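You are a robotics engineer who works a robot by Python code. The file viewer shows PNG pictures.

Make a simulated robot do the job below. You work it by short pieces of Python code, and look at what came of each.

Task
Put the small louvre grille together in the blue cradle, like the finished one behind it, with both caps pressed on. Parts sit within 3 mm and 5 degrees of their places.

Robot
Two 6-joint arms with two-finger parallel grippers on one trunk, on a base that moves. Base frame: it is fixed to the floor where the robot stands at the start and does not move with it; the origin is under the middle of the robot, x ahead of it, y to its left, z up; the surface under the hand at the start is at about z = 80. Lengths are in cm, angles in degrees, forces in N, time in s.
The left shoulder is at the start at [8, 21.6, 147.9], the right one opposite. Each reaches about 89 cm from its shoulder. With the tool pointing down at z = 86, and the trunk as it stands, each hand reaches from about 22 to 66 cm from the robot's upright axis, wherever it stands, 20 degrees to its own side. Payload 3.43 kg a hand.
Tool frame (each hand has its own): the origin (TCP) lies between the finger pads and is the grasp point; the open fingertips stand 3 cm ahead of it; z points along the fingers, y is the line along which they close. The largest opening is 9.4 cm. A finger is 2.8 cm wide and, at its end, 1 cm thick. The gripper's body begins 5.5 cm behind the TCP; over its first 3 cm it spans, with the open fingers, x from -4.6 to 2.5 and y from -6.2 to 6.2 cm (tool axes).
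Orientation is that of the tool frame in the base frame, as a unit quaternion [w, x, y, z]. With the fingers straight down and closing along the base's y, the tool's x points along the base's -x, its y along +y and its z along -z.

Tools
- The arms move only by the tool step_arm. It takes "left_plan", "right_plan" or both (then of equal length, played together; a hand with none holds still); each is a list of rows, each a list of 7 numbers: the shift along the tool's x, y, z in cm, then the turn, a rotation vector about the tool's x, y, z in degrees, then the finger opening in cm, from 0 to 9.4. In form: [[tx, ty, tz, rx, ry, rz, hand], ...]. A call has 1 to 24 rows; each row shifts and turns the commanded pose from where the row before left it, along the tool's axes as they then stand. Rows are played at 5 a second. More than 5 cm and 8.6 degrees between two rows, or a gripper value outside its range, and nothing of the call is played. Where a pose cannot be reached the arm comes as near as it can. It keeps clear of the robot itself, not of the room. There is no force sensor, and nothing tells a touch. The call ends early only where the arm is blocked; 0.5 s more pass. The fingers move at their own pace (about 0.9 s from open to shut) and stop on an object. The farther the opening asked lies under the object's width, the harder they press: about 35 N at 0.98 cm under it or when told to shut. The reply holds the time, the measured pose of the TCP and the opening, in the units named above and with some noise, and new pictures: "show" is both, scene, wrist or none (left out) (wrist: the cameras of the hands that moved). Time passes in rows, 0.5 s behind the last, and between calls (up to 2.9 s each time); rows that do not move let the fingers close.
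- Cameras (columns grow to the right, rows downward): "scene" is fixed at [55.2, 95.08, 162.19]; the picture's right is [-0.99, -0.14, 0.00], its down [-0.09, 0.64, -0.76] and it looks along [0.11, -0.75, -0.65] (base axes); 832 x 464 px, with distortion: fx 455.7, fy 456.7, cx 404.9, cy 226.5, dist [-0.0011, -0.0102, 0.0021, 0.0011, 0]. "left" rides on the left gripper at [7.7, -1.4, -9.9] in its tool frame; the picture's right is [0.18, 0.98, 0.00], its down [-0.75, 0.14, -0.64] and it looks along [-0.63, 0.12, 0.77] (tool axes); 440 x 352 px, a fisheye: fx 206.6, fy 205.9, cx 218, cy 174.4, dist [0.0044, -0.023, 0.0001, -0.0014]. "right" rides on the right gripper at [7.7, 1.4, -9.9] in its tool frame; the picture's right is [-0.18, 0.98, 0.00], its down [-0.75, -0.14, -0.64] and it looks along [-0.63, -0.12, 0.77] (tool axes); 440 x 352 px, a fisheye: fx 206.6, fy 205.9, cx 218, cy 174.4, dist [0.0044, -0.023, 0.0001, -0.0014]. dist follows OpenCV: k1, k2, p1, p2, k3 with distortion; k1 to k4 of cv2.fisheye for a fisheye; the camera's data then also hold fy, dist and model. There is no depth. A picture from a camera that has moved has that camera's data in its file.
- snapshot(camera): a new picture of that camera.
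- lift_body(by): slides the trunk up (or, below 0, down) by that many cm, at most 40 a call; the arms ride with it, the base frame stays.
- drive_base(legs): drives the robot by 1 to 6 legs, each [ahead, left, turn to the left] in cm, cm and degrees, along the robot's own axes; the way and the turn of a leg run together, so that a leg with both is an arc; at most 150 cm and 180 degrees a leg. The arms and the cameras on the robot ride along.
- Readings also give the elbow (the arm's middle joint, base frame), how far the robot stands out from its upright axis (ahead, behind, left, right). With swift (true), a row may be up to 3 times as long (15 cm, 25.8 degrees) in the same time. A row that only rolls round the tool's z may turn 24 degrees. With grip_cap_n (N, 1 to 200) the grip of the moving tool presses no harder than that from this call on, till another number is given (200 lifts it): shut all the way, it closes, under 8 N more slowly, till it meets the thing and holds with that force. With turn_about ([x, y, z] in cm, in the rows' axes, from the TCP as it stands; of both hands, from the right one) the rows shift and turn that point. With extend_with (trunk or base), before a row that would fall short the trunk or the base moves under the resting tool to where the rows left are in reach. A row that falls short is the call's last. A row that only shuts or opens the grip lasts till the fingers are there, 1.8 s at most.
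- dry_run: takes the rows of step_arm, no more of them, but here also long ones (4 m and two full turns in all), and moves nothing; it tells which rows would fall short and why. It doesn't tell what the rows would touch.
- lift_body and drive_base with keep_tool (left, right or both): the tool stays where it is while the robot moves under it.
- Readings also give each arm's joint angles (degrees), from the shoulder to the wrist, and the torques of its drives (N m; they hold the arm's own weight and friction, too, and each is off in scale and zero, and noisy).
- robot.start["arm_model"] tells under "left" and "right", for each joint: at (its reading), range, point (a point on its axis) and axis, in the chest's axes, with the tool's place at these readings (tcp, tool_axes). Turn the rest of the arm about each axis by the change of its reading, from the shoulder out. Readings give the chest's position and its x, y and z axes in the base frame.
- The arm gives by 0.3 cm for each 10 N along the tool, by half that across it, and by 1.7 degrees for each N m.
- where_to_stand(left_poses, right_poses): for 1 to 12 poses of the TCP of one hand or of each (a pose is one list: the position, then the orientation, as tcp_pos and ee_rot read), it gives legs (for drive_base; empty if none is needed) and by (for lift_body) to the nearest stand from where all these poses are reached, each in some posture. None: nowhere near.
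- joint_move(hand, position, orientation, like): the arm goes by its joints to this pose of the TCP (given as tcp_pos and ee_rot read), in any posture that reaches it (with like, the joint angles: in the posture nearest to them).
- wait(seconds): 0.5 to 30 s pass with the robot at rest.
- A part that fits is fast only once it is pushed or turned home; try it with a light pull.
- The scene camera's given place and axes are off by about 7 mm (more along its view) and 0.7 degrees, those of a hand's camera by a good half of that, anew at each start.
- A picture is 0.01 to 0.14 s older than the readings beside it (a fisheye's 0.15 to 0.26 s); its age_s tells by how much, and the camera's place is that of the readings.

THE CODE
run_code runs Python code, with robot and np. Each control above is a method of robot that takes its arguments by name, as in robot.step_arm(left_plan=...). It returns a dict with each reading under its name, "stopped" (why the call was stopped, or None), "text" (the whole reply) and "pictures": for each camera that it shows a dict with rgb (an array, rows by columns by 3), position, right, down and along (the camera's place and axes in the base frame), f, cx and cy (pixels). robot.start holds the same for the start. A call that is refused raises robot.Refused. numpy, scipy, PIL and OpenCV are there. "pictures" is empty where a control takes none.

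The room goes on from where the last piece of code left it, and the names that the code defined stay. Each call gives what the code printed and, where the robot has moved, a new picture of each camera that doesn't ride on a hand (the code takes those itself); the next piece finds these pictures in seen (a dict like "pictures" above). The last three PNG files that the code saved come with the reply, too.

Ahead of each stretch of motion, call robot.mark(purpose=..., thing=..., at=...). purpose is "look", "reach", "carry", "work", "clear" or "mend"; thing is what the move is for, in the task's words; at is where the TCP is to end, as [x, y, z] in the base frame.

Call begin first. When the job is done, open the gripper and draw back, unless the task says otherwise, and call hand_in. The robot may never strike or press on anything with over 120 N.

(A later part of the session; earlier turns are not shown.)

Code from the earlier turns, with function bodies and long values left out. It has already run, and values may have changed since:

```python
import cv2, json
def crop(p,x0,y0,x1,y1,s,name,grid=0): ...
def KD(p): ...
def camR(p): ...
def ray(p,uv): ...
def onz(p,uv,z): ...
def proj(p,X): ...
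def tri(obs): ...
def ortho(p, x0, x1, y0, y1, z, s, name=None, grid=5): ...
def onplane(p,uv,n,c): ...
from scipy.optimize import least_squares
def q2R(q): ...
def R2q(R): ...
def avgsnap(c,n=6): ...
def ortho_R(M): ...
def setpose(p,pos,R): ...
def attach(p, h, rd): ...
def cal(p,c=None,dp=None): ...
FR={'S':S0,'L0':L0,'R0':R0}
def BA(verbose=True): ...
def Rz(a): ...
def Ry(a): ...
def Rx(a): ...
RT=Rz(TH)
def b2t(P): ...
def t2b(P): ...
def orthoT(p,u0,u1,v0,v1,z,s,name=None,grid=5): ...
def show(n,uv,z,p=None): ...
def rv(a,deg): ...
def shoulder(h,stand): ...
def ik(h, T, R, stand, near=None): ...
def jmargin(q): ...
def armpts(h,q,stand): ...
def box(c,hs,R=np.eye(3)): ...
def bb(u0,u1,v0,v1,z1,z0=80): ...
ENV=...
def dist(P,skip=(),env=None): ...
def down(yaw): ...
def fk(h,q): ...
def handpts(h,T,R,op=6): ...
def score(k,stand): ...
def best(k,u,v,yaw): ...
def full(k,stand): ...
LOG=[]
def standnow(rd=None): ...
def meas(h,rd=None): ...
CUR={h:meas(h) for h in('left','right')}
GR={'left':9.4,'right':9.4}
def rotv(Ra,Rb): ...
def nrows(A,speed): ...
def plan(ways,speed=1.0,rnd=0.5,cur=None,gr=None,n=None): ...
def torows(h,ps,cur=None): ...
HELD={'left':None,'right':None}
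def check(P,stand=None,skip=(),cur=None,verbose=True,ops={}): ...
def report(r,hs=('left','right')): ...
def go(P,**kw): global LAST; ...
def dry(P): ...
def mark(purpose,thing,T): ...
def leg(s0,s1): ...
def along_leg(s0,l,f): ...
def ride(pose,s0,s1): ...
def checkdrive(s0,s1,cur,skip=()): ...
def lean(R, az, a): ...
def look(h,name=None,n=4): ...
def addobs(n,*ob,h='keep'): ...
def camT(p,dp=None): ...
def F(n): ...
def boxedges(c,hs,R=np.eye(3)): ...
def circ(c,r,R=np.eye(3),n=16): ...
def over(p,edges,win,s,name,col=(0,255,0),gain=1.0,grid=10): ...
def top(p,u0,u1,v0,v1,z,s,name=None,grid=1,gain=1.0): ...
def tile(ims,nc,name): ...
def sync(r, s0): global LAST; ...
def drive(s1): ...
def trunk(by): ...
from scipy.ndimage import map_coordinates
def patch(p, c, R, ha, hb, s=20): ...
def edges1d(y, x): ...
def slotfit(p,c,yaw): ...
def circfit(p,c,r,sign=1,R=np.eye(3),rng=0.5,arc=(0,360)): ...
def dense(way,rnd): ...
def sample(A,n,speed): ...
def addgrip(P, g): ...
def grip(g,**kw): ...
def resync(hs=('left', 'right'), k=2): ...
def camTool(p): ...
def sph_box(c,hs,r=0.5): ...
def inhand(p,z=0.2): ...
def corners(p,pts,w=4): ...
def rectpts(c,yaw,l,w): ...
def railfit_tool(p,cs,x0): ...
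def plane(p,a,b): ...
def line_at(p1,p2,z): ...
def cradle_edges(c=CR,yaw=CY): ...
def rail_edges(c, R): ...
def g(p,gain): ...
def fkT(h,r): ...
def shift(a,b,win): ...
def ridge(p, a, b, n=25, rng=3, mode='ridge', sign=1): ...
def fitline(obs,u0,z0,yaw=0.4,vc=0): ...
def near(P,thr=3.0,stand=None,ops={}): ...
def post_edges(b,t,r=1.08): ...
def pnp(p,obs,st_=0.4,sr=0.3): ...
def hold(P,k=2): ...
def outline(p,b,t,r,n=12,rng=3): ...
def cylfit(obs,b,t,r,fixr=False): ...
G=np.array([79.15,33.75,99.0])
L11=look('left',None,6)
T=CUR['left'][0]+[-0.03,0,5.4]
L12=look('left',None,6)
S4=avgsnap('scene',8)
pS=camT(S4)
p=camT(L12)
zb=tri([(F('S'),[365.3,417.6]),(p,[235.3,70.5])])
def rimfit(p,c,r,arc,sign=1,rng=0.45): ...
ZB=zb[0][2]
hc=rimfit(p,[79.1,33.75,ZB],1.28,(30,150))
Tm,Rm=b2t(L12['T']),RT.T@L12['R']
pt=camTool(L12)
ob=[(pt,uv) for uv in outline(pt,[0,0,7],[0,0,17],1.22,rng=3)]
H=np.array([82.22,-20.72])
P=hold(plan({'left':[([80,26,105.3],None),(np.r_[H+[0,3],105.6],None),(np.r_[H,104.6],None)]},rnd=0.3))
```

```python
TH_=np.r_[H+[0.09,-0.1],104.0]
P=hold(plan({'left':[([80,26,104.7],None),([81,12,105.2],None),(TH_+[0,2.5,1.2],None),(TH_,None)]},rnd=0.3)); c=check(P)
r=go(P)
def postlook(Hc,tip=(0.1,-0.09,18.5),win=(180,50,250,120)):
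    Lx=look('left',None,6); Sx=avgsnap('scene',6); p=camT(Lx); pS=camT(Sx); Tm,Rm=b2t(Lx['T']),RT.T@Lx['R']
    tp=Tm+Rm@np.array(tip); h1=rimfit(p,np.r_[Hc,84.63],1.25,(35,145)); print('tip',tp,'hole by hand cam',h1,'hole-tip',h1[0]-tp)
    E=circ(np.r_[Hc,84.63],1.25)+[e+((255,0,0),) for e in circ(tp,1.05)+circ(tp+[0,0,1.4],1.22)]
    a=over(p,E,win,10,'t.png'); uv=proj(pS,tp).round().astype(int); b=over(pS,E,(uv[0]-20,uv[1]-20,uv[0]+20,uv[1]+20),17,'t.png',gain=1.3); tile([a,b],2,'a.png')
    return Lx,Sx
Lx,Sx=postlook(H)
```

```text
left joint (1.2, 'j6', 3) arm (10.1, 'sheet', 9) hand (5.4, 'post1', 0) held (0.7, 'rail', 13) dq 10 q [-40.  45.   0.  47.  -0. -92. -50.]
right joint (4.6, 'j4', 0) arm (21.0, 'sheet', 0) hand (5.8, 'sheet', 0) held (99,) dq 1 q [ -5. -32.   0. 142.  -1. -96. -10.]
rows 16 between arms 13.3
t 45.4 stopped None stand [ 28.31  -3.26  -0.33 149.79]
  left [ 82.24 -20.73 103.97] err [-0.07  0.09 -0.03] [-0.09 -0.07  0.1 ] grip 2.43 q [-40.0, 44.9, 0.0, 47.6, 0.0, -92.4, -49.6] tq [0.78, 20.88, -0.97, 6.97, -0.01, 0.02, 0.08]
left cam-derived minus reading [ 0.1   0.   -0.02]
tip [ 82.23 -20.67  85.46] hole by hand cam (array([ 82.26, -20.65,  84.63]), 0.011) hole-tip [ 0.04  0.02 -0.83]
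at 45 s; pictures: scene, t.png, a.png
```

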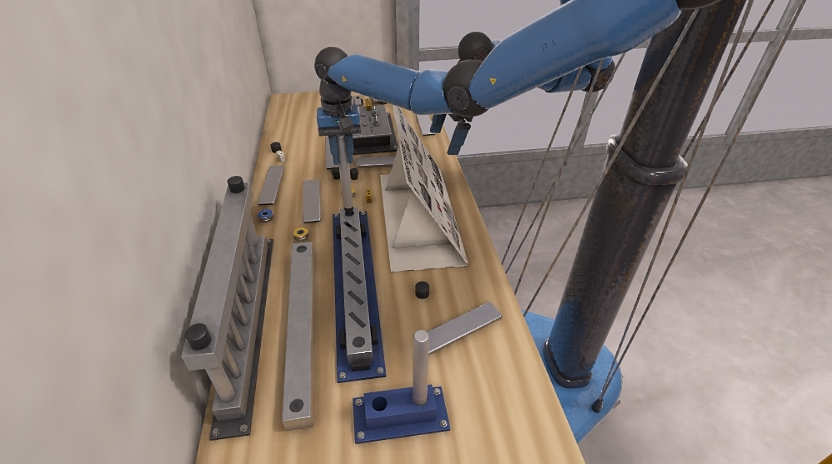

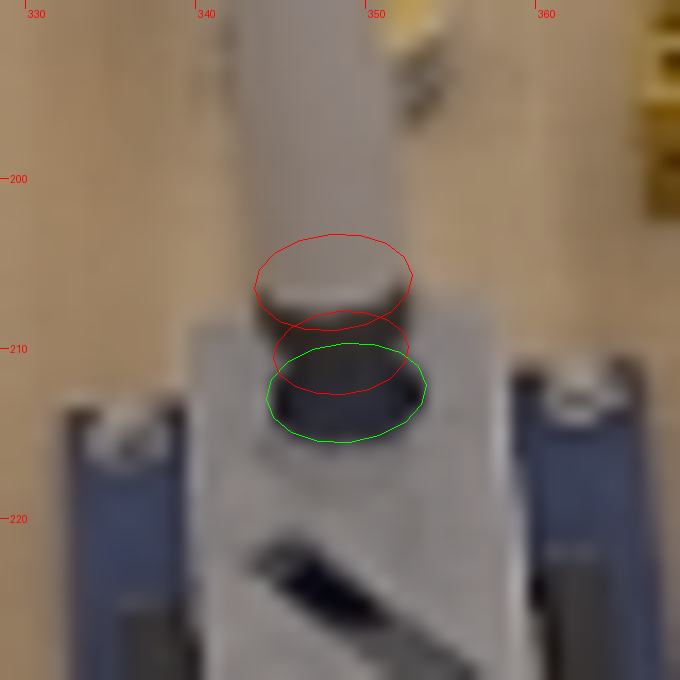

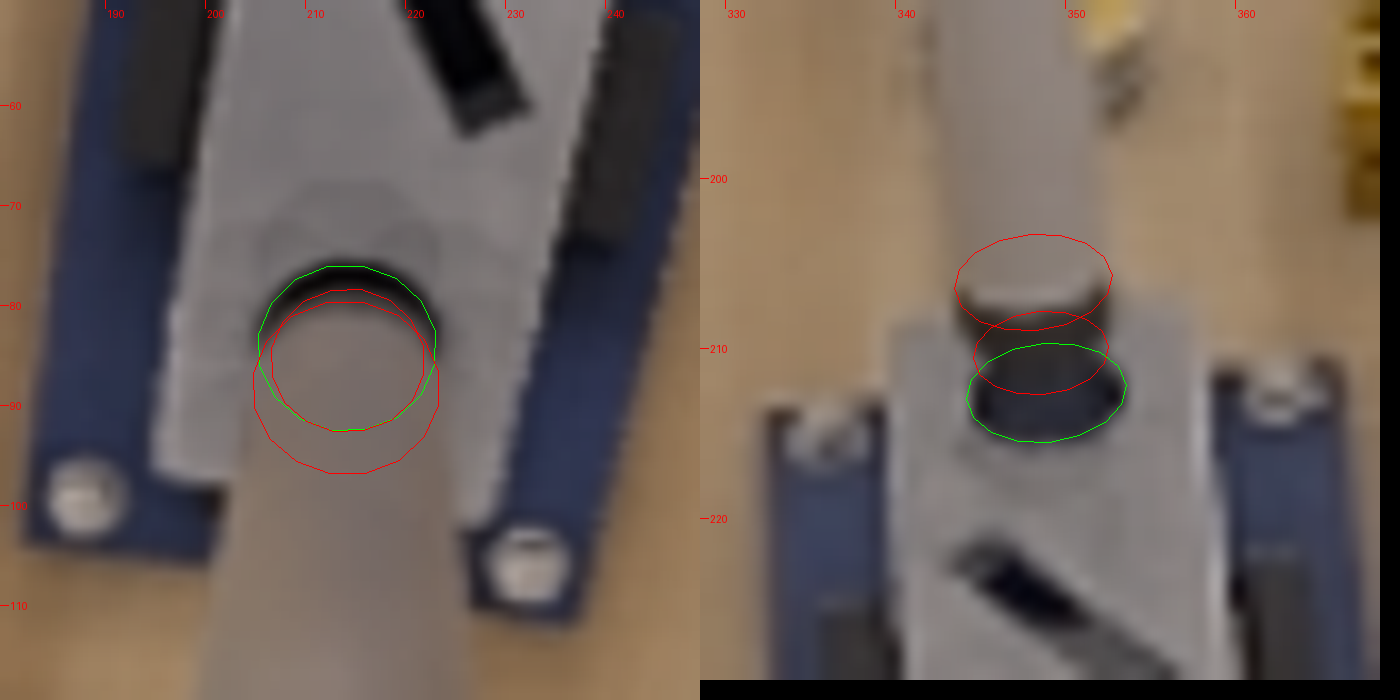

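```python
T=CUR['left'][0]+[0.03,0.02,0]
r=go(hold(plan({'left':[(np.r_[T[:2],100.0],None)]},n=8),1))
Sx=avgsnap('scene',6); a=crop(Sx,325,130,375,230,9,'t.png',5); Lx=look('left',None,4); b=crop(Lx,170,50,260,150,9,'t.png',5); tile([a,b],2,'a.png')
```

```text
t 47.2 stopped None stand [ 28.32  -3.29  -0.33 149.78]
  left [ 82.27 -20.74 100.12] err [-0.07  0.06  0.12] [0.  0.  0.1] grip 2.43 q [-40.0, 47.0, 0.0, 36.4, 0.0, -83.3, -49.6] tq [0.26, 21.34, -0.89, 6.8, 0.02, 0.06, 0.1]
left cam-derived minus reading [ 0.05 -0.09 -0.13]
at 47 s; pictures: scene, t.png, a.png
```

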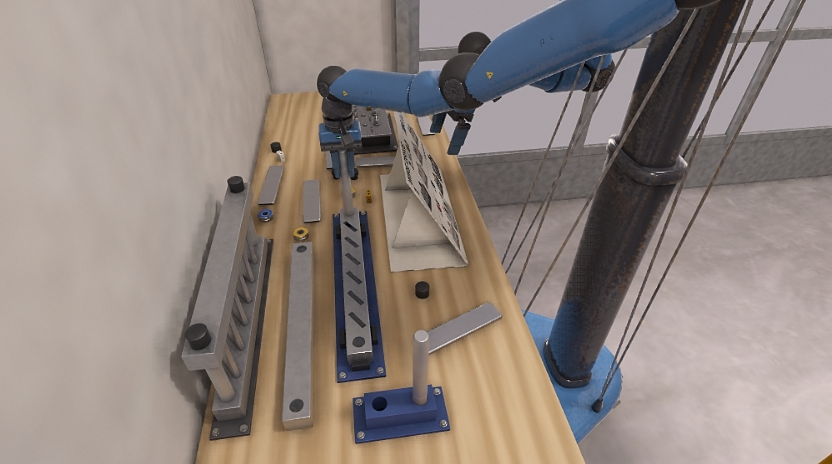

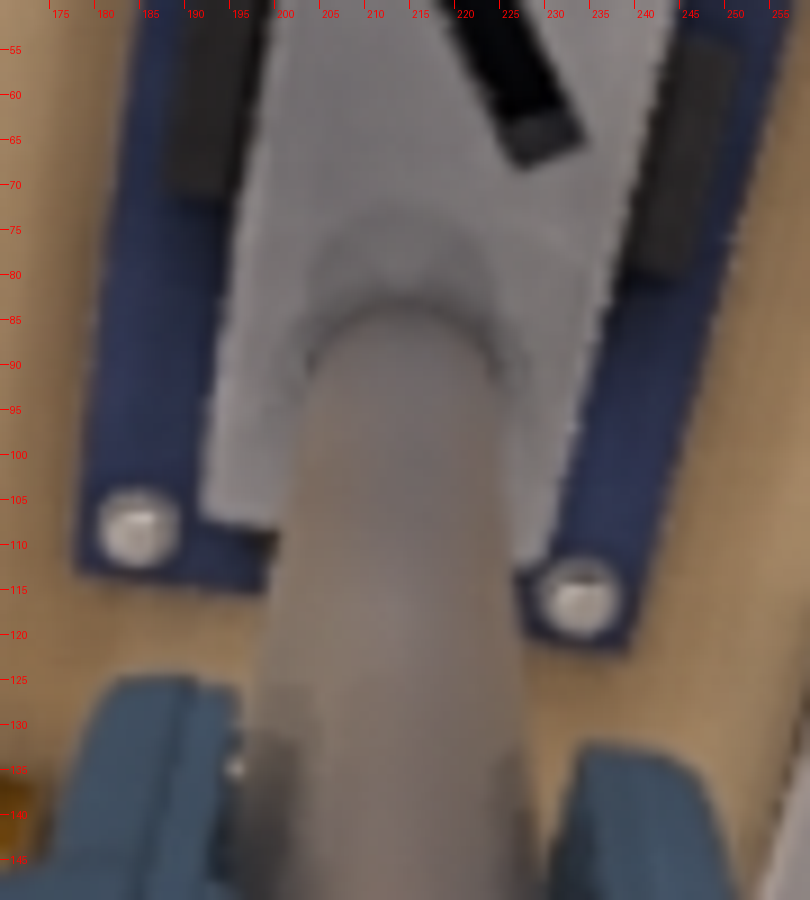

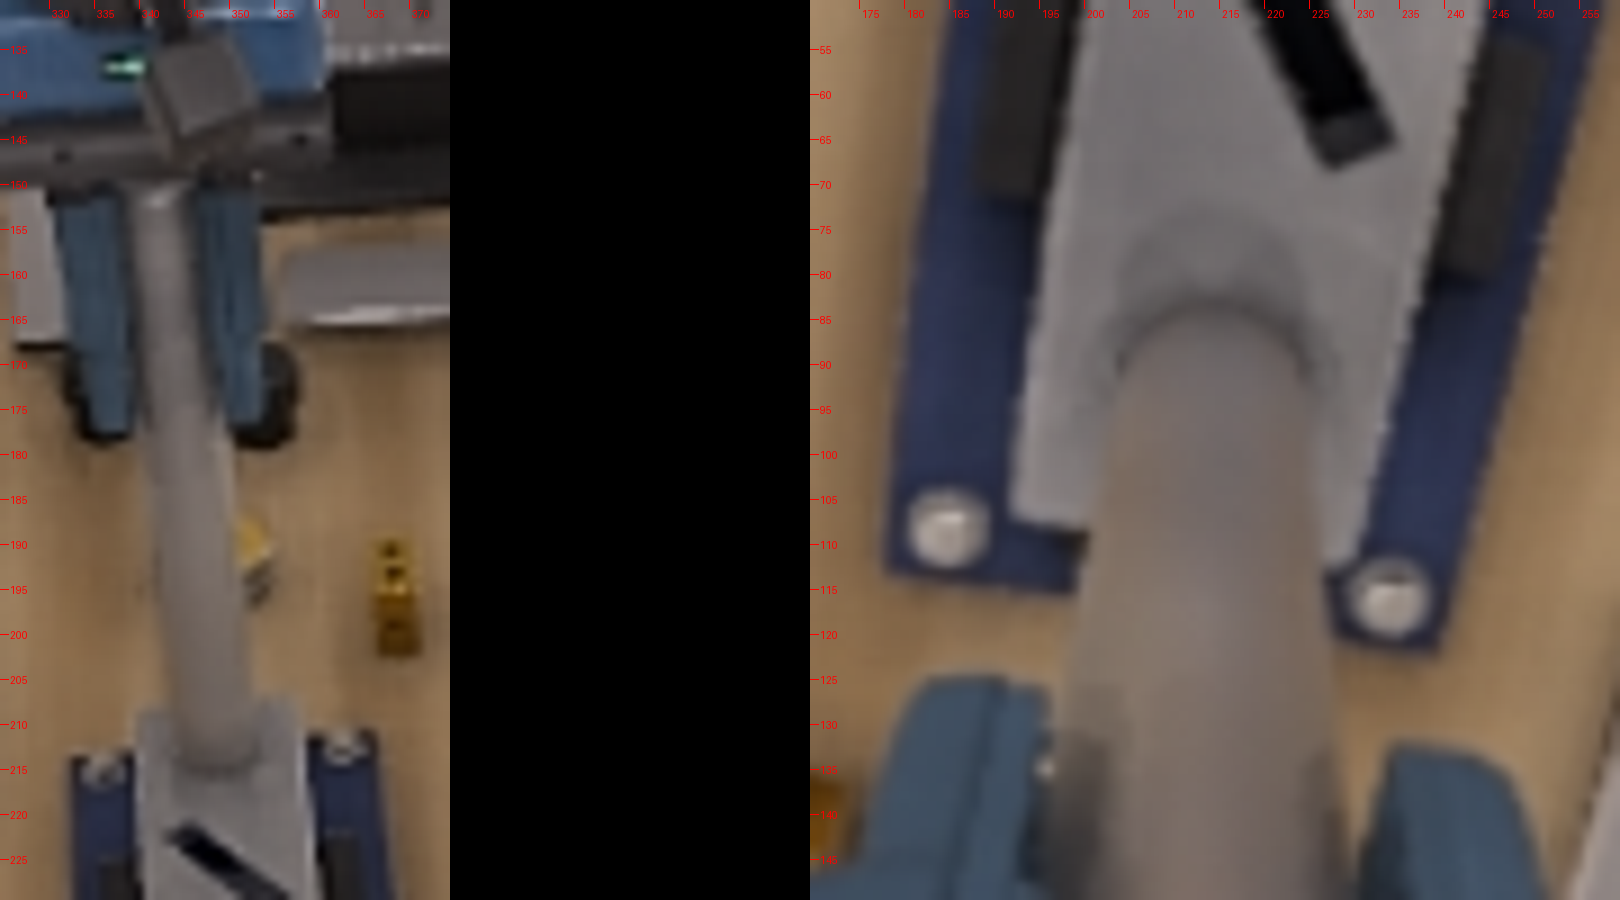

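```python
P=hold(plan({'left':[(np.r_[T[:2],98.8],None)]},n=4),1); dry(P)
mark('work','post',np.r_[T[:2],98.8]); r=go(P); print(fkT('left',r),fkT('left',LOG[-2][0]),r['trunk travel left (down, up)'])
```

```text
every row is in reach
t 48.3 stopped None stand [ 28.11  -3.26  -0.33 149.85]
  left [ 82.34 -20.82  99.02] err [ 0.   -0.02  0.22] [0.  0.  0.1] grip 2.43 q [-40.0, 48.4, 0.0, 31.8, 0.0, -80.1, -49.6] tq [0.15, 20.05, -0.74, 6.46, 0.0, 0.2, 0.11]
[ 54.14 -17.18 -50.81] [ 54.08 -17.13 -49.8 ] [-83.1, 0.9]
at 48 s; pictures: scene
```

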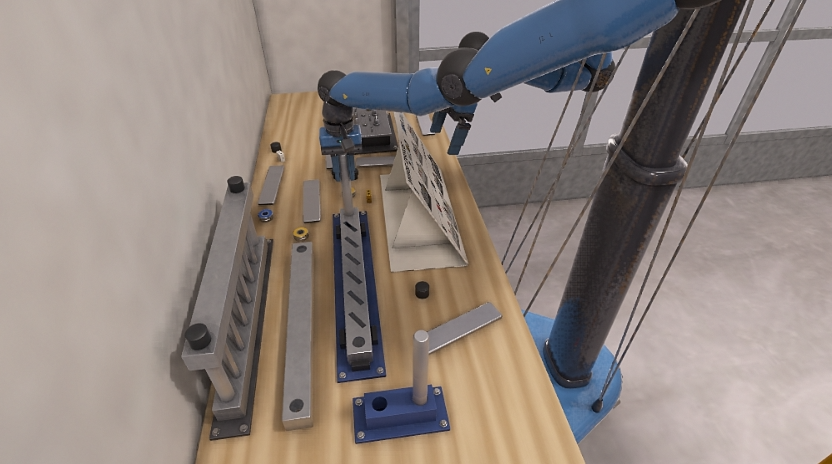

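```python
r=go(hold(plan({'left':[(np.r_[T[:2],98.3],None)]},n=2),1)); print(fkT('left',r))
```

```text
t 49.0 stopped None stand [ 27.92  -3.33  -0.32 149.79]
  left [ 82.35 -20.87  99.02] err [ 0.01 -0.07  0.72] [ 0.16 -0.02  0.1 ] grip 2.43 q [-40.0, 49.5, 0.0, 29.4, 0.0, -79.0, -49.6] tq [0.17, 14.9, -1.56, 3.57, 0.09, 0.65, 0.1]
[ 54.23 -17.25 -50.93]
at 49 s; pictures: scene
```

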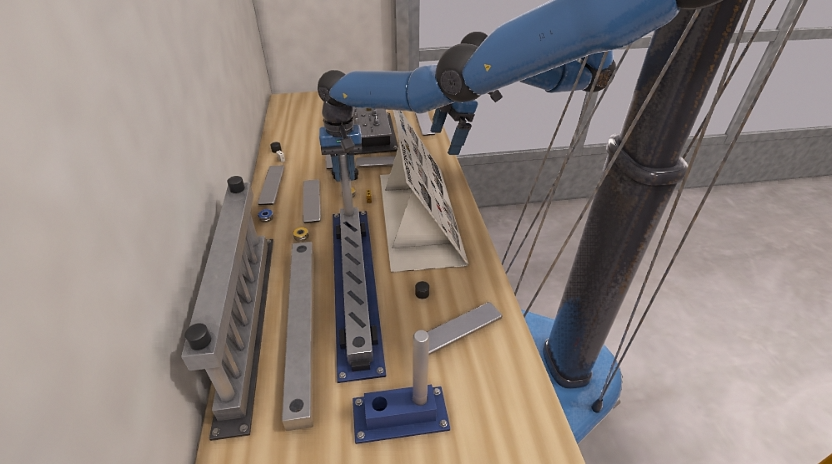

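```python
HELD['left']=None
ENV['postR']=bb(81.05,83.45,-21.9,-19.5,103)
T=np.r_[CUR['left'][0][:2],99.0]; R_=CUR['left'][1]
mark('clear','post',T+[0,5,0]); r=go({'left':[(T,R_,0),(T,R_,5.2)]})
G=np.array([71.85,33.73,98.7])
P=plan({'left':[([82.3,-13,99.3],None),([79,6,99],None),([71.85,24,98.7],None),(G,down(-90))]},rnd=0.5); check(P); near(P)
mark('reach','post',G); r=go(addgrip(P,{'left':0}))
L13=look('left',None,4); crop(L13,100,0,340,240,4,'a.png',10)
```

```text
t 50.1 stopped None stand [ 28.24  -3.33  -0.33 149.77]
  left [ 82.32 -20.81  99.02] err [-0.02 -0.01  0.02] [ 0.16 -0.02  0.1 ] grip 5.23 q [-40.0, 48.3, 0.0, 32.0, -0.1, -80.4, -49.6] tq [0.43, 21.34, -0.92, 6.23, 0.01, 0.16, 0.1]
left joint (8.4, 'j6', 10) arm (7.1, 'sheet', 3) hand (1.2, 'post1', 12) held (99,) dq 12 q [  24.    6.    0.  100.    0. -106. -114.]
right joint (4.7, 'j4', 0) arm (21.0, 'sheet', 0) hand (5.8, 'sheet', 0) held (99,) dq 1 q [ -5. -32.   0. 142.  -1. -96. -10.]
rows 14 between arms 13.2
left near {('hand', 'postR'): (1.3, 0), ('hand', 'post1'): (1.2, 12)}
t 54.4 stopped None stand [ 28.24  -3.31  -0.33 149.78]
  left [71.83 33.77 98.66] err [-0.02  0.04 -0.04] [0.   0.   0.01] grip 2.45 q [24.1, 5.4, 0.0, 100.4, 0.0, -105.8, -113.8] tq [0.61, 10.24, -1.26, 6.24, 0.02, 0.05, 0.11]
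left cam-derived minus reading [-0.05  0.05 -0.09]
at 54 s; pictures: scene, a.png
```

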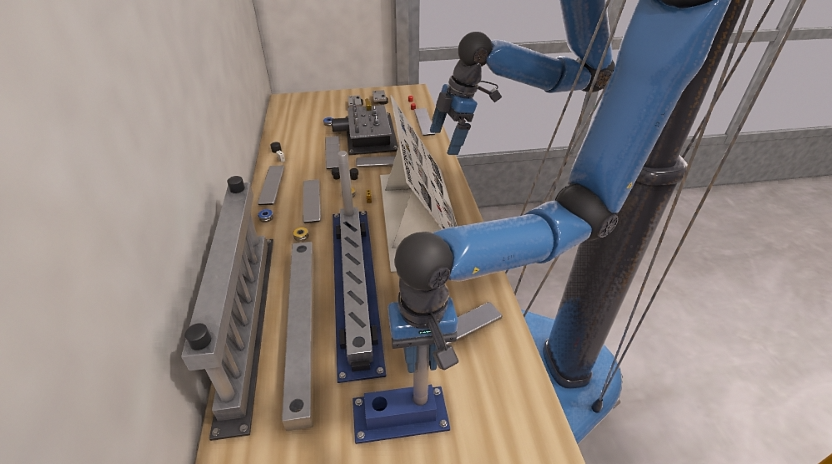

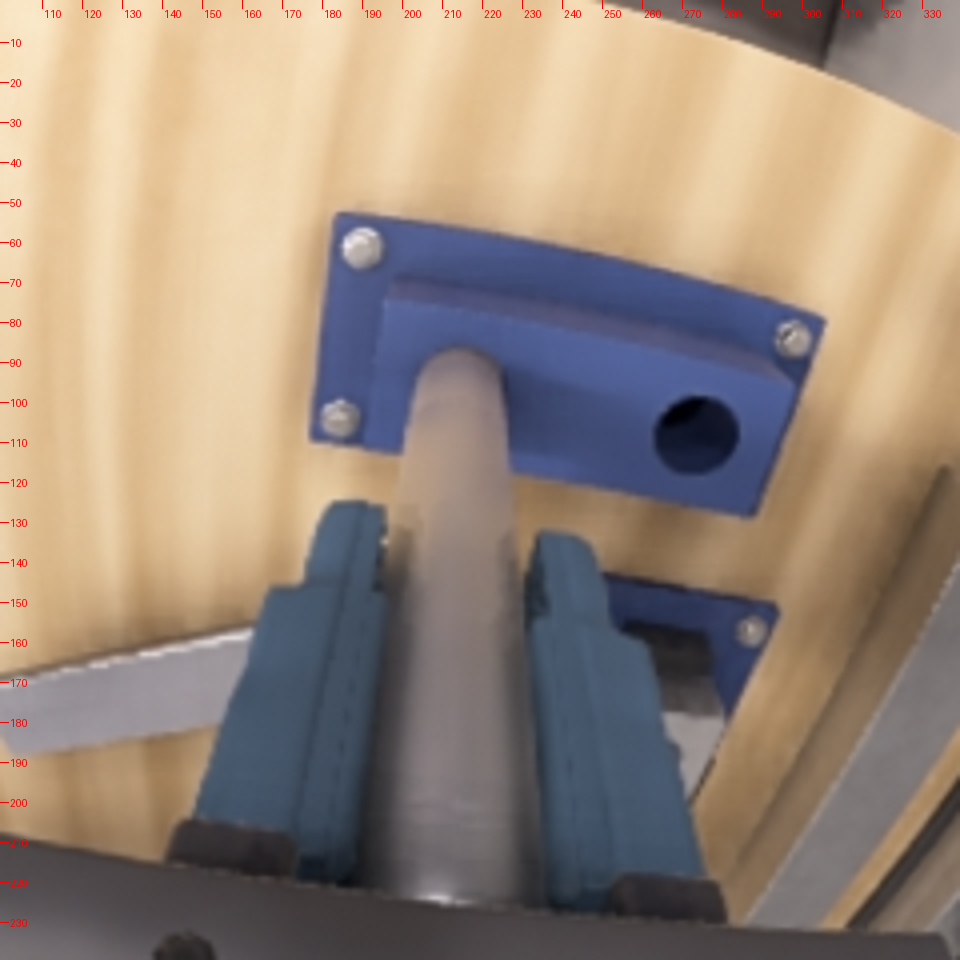

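```python
ENV.pop('post1'); ENV['holder']=bb(69,82,31.4,36.3,84.5)
HELD['left']=np.array([[0,0,z,1.22] for z in np.arange(-3,17.3,1.0)])
H2=np.array([81.97,20.37]); T=CUR['left'][0]; TH_=np.r_[H2+[0.06,-0.08],103.7]
P=hold(plan({'left':[(np.r_[T[:2],103.5],None),(np.r_[T[:2],103.8],None),((T+TH_)/2*[1,1,0]+[0,0,104.3],None),(TH_,None)]},rnd=0.06,speed=0.7)); c=check(P); dry(P)
print(np.array([x[0] for x in P['left']]))
```

```text
left joint (0.2, 'j6', 2) arm (20.3, 'sheet', 8) hand (11.9, 'holder', 0) held (-3.3, 'holder', 0) dq 5 q [   3.   18.    0.   93.   -0. -111.  -93.]
right joint (4.7, 'j4', 0) arm (21.0, 'sheet', 0) hand (5.8, 'sheet', 0) held (99,) dq 1 q [ -5. -32.   0. 142.  -1. -96. -10.]
rows 11 between arms 31.5
every row is in reach
[[ 71.85  33.73  99.42]
 [ 71.85  33.73 101.57]
 [ 72.42  32.98 103.86]
 [ 74.4   30.37 104.05]
 [ 76.37  27.76 104.24]
 [ 78.35  25.14 104.13]
 [ 80.3   22.58 103.9 ]
 [ 81.6   20.86 103.75]
 [ 82.03  20.29 103.7 ]
 [ 82.03  20.29 103.7 ]
 [ 82.03  20.29 103.7 ]]
at 54 s; pictures: scene
```

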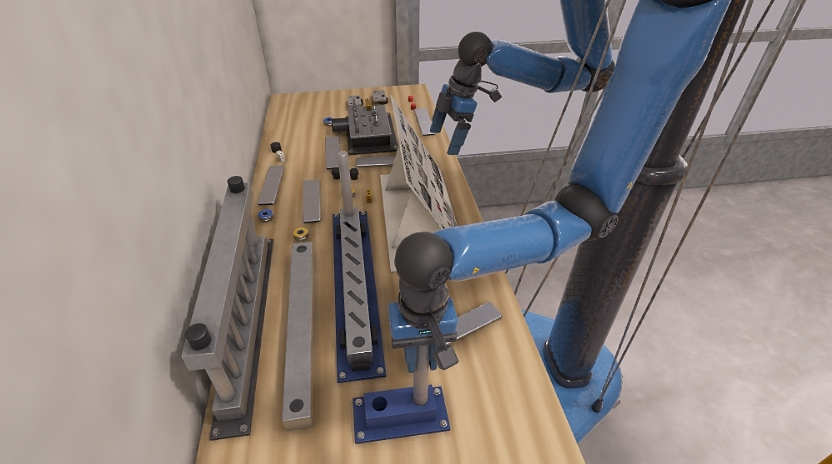

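```python
def chain(*specs,cur=None,gr=None):
    cur=dict(cur or CUR); gr=dict(gr or GR); hs=set().union(*[set(s[0]) for s in specs]); out={h:[] for h in hs}
    for ways,kw in specs:
        P=plan(ways,cur=cur,gr=gr,**kw); n=len(next(iter(P.values())))
        for h in hs:
            ps=P.get(h,[(cur[h][0],cur[h][1],gr[h])]*n); out[h]+=ps; cur[h]=ps[-1][:2]; gr[h]=ps[-1][2]
    return out
P=hold(chain(({'left':[(np.r_[T[:2],103.7],None)]},dict(n=5)),({'left':[((T+TH_)/2*[1,1,0]+[0,0,104.3],None),(TH_,None)]},dict(speed=0.8)))); c=check(P); dry(P)
mark('carry','post',np.r_[H2,98.7]); r=go(P)
pt=camTool(look('left',None,4)); ob=[(pt,uv) for uv in outline(pt,[0,0,7],[0,0,16],1.22,rng=3)]; print(cylfit(ob,[0,0,0],[0,0,18.2],1.22))
Lx,Sx=postlook(H2,tip=(0.08,-0.06,18.2))
```

```text
left joint (0.4, 'j6', 4) arm (20.3, 'sheet', 11) hand (11.6, 'holder', 0) held (-3.3, 'holder', 0) dq 5 q [   3.   18.    0.   93.   -0. -111.  -93.]
right joint (4.7, 'j4', 0) arm (21.0, 'sheet', 0) hand (5.8, 'sheet', 0) held (99,) dq 1 q [ -5. -32.   0. 142.  -1. -96. -10.]
rows 14 between arms 31.5
every row is in reach
t 57.3 stopped None stand [ 28.25  -3.29  -0.33 149.78]
  left [ 81.93  20.28 103.77] err [-0.1  -0.01  0.07] [0.   0.   0.01] grip 2.45 q [2.9, 17.8, 0.0, 92.9, 0.0, -110.6, -92.5] tq [0.77, 14.15, -0.93, 6.86, 0.07, 0.06, 0.03]
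left cam-derived minus reading [ 0.   -0.05 -0.19]
(array([ 0.38, -0.07,  0.  ]), array([ 0.88, -0.06, 18.2 ]), np.float64(1.201), np.float64(0.026))
left cam-derived minus reading [ 0.   -0.05 -0.19]
tip [81.87 20.34 85.47] hole by hand cam (array([81.92, 20.29, 84.63]), 0.019) hole-tip [ 0.04 -0.05 -0.84]
at 57 s; pictures: scene, t.png, a.png
```

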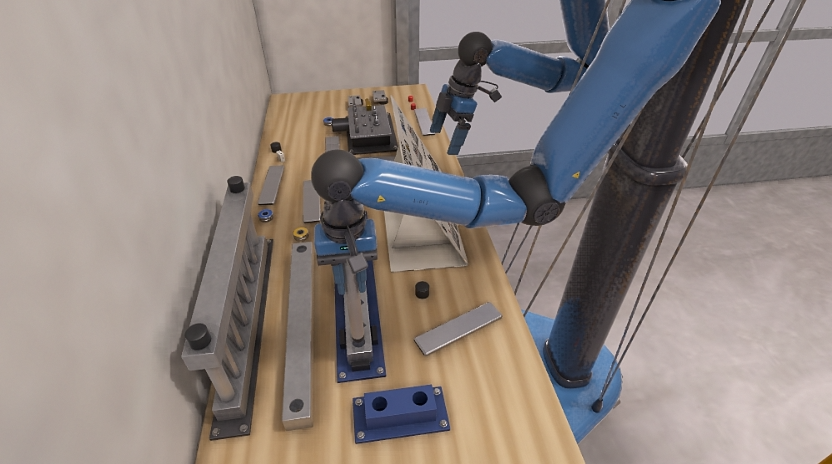

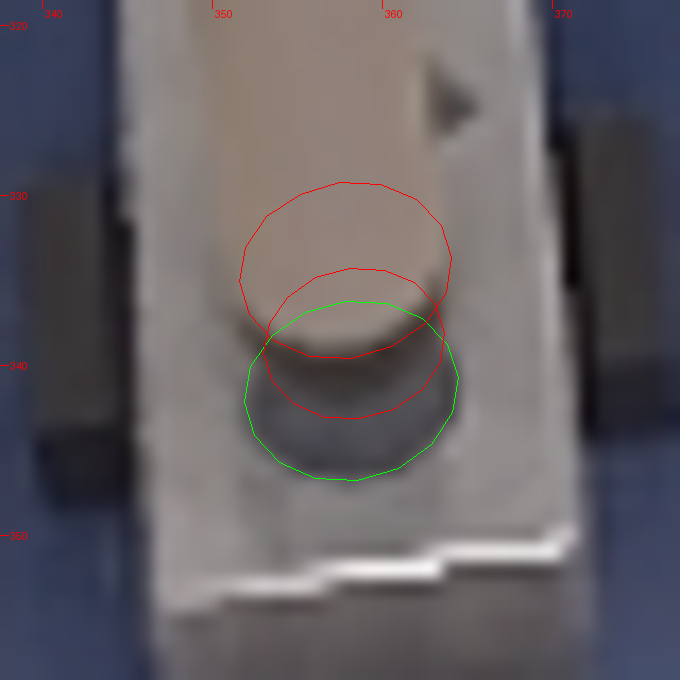

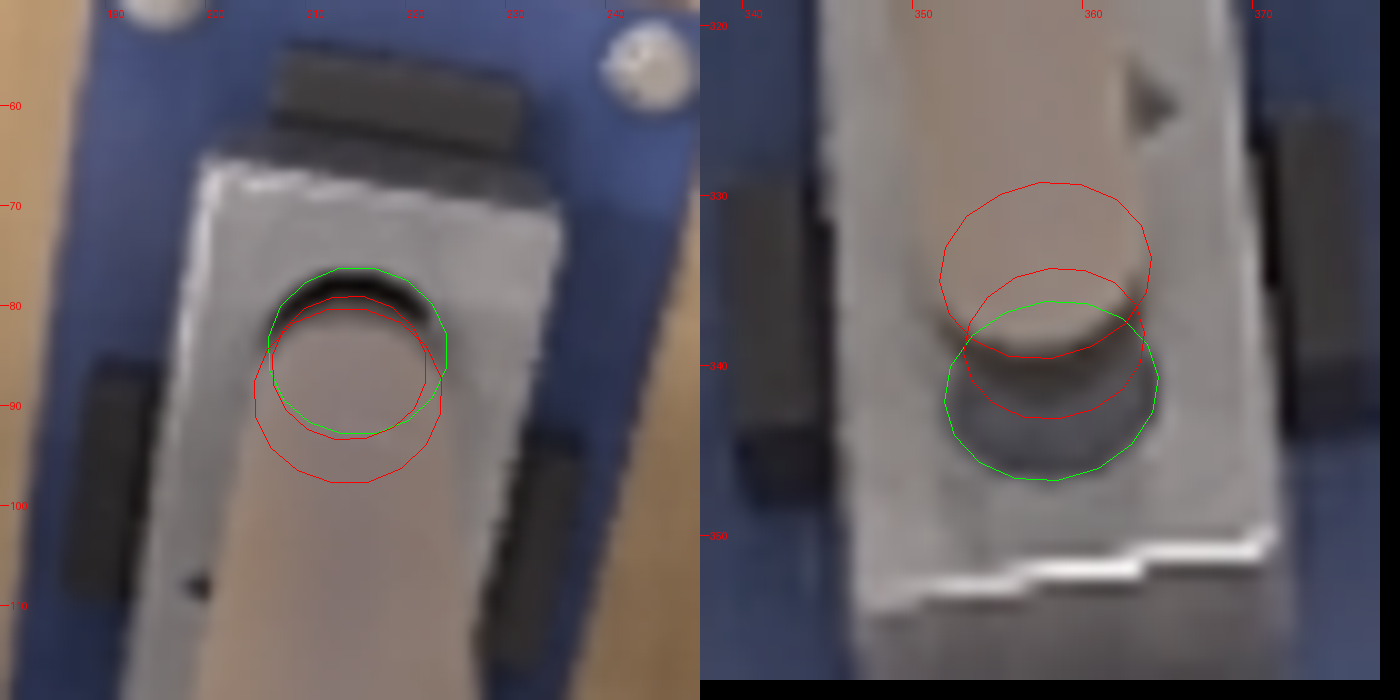

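```python
T=CUR['left'][0]+[0.0,0.0,0]
r=go(hold(plan({'left':[(np.r_[T[:2],98.25],None)]},n=10),1)); print(fkT('left',r))
Lx=look('left',None,4); crop(Lx,100,0,340,240,4,'a.png',10)
```

```text
t 59.6 stopped None stand [ 28.13  -3.33  -0.33 149.87]
  left [81.84 20.28 98.59] err [-0.19 -0.01  0.34] [ 0.16 -0.02  0.01] grip 2.45 q [2.9, 16.6, 0.0, 85.4, -0.1, -102.0, -92.6] tq [0.23, 11.06, -1.04, 4.82, 0.1, 0.26, 0.12]
[ 53.65  23.9  -51.16]
left cam-derived minus reading [ 0.13 -0.04  0.12]
at 60 s; pictures: scene, a.png
```

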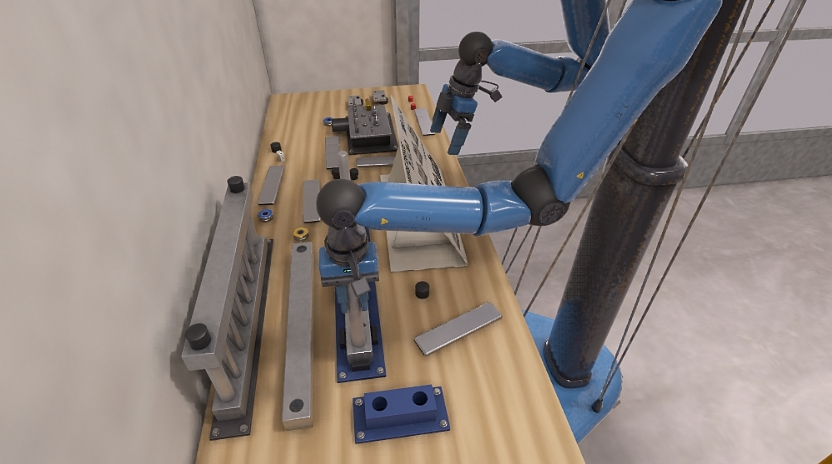

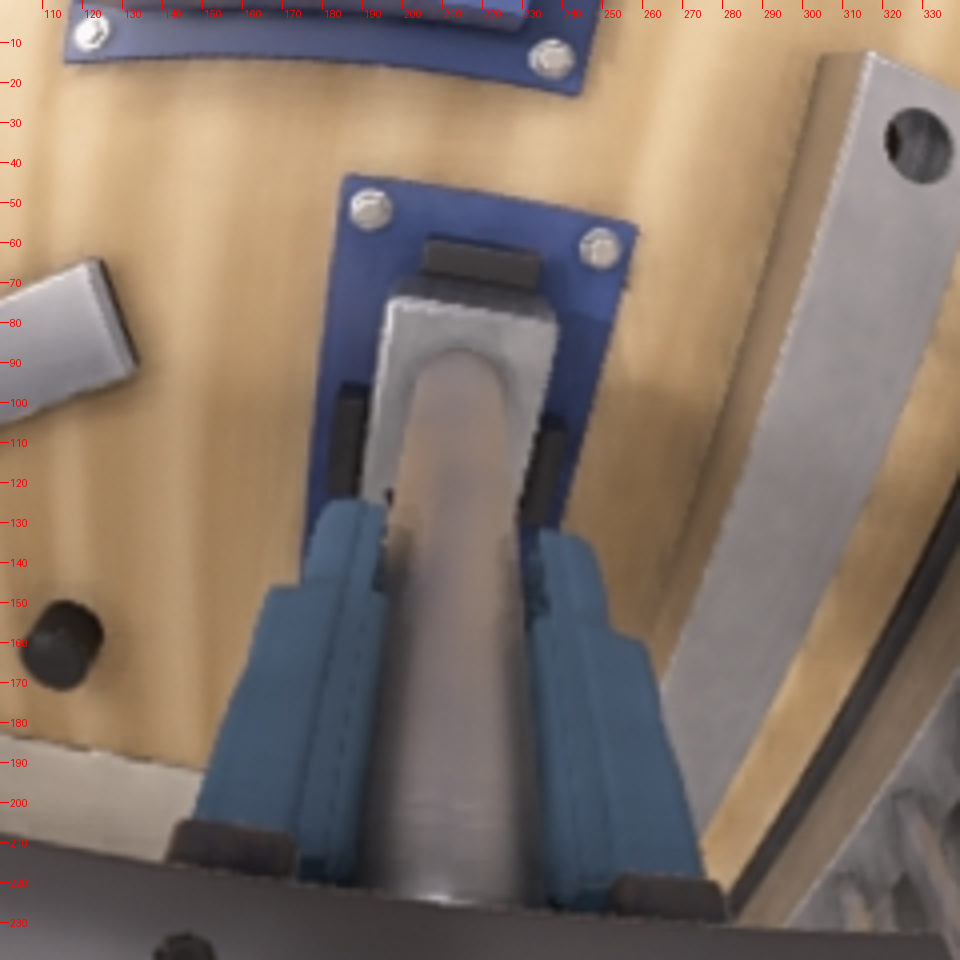

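```python
def slat_edges(c,R,L=19.7,W=4.7,t=0.9): return boxedges(np.array(c,float),[L/2,W/2,t/2],R)
def boxfit(ps,c,yaw,dims,free=True,rng=2.0):
    # fit a slat lying on the bench to its outline in several pictures
    x=np.r_[c[:2],yaw,dims]
    def geo(x): return np.array([x[0],x[1],80+x[5]/2]),Rz(x[2]),x[3:6]/2
    def sil(p,x):
        c,R,hs=geo(x); o=(p['position']-c)@R; E=[]
        for ax in(0,1):
            for sg in(-1,1):
                k=1-ax; low=sg*o[k]>hs[k]; a=np.zeros(3); a[k]=sg*hs[k]; a[2]=(-hs[2]+0.1) if low else hs[2]-0.1
                d=np.zeros(3); d[ax]=hs[ax]*(0.9 if ax==0 else 0.6); E.append((c+R@(a-d),c+R@(a+d)))
        return E
    for it in range(3):
        obs=[]
        for i,p in enumerate(ps):
            q=dict(p); f=p['rgb'].astype(float); sat=(f[...,0]-f[...,2])/(f.sum(2)+30)*600; q['rgb']=np.repeat(sat[...,None],3,2)
            for j,(a,b) in enumerate(sil(p,x)):
                uv=ridge(q,a,b,14 if j<2 else 6,rng,'edge',0)
                if len(uv):
                    ok=(uv[:,1]>3)&(uv[:,0]>3)
                    if p['cam']!='scene': ok&=(np.hypot(uv[:,0]-218,uv[:,1]-174)<212)&~occl(p,uv)
                    if ok.any(): obs.append((i,j,ray(p,uv[ok])))
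        def res(y):
            E=[sil(p,y) for p in ps]; r=[]
            for i,j,d in obs:
                a,b=E[i][j]; n=np.cross(a-ps[i]['position'],b-a); r.append(d@n/np.linalg.norm(n)*ps[i]['f'])
            return np.r_[np.concatenate(r),(y[3:]-dims)/(0.5 if free else 0.003)]
        s=least_squares(res,x,loss='soft_l1',f_scale=0.4); x=s.x
    print('slat',x,'med res',np.median(np.abs(s.fun)).round(2),len(s.fun)); return x
def occl(p,uv):
    pt=camTool(p); m=np.zeros((352,440),np.uint8); op=p['grip']
    for sg in(-1,1):
        V=np.array([[a,sg*(op/2+b),z] for a in(-1.5,1.5) for b,z in((-0.1,3.1),(1.2,3.1),(1.9,0.8),(2.2,-5),(-0.1,-5))]); cv2.fillConvexPoly(m,cv2.convexHull(proj(pt,V).round().astype(np.int32)),1)
    V=np.array([[2.6,y,-5.3] for y in np.linspace(-5.5,5.5,12)]+[[2.6,5.5,-11],[2.6,-5.5,-11]]); cv2.fillPoly(m,[proj(pt,V).round().astype(np.int32)],1)
    m=cv2.dilate(m,np.ones((5,5),np.uint8)); k=np.clip(uv.round().astype(int),0,[439,351]); return m[k[:,1],k[:,0]]>0
S5=avgsnap('scene',6); pS=camT(S5)
xA=boxfit([F('L0'),F('L1'),pS,F('R1')],[60.46,16.46],21.9,np.array([19.7,4.6,0.9]))
xD=boxfit([F('L2'),F('L3'),F('L4'),F('S')],[86.7,-59.9],90.5,np.array([19.7,4.6,0.9]))
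xF=boxfit([F('R0'),F('R2'),F('R3'),F('S'),F('L2')],[52.7,-76.5],90,np.array([19.7,4.6,0.9]))
a=over(pS,slat_edges([xA[0],xA[1],80+xA[5]/2],Rz(xA[2]),*xA[3:]),(405,295,510,362),8,'t.png')
b=over(F('L4'),slat_edges([xD[0],xD[1],80+xD[5]/2],Rz(xD[2]),*xD[3:]),(40,30,145,100),8,'t.png')
c=over(F('R3'),slat_edges([xF[0],xF[1],80+xF[5]/2],Rz(xF[2]),*xF[3:]),(300,20,405,130),8,'t.png')
d=crop(g(FR['L8'],1.5),325,95,430,205,8,'t.png',10)
tile([a,b,c,d],2,'a.png')
```

```text
slat [60.5  16.43 21.98 20.02  4.72  0.45] med res 0.23 150
slat [ 86.56 -60.26  89.74  19.61   4.59   0.77] med res 0.22 93
slat [ 52.71 -76.75  89.93  19.49   4.42   1.06] med res 0.31 155
at 60 s; pictures: t.png, a.png
```

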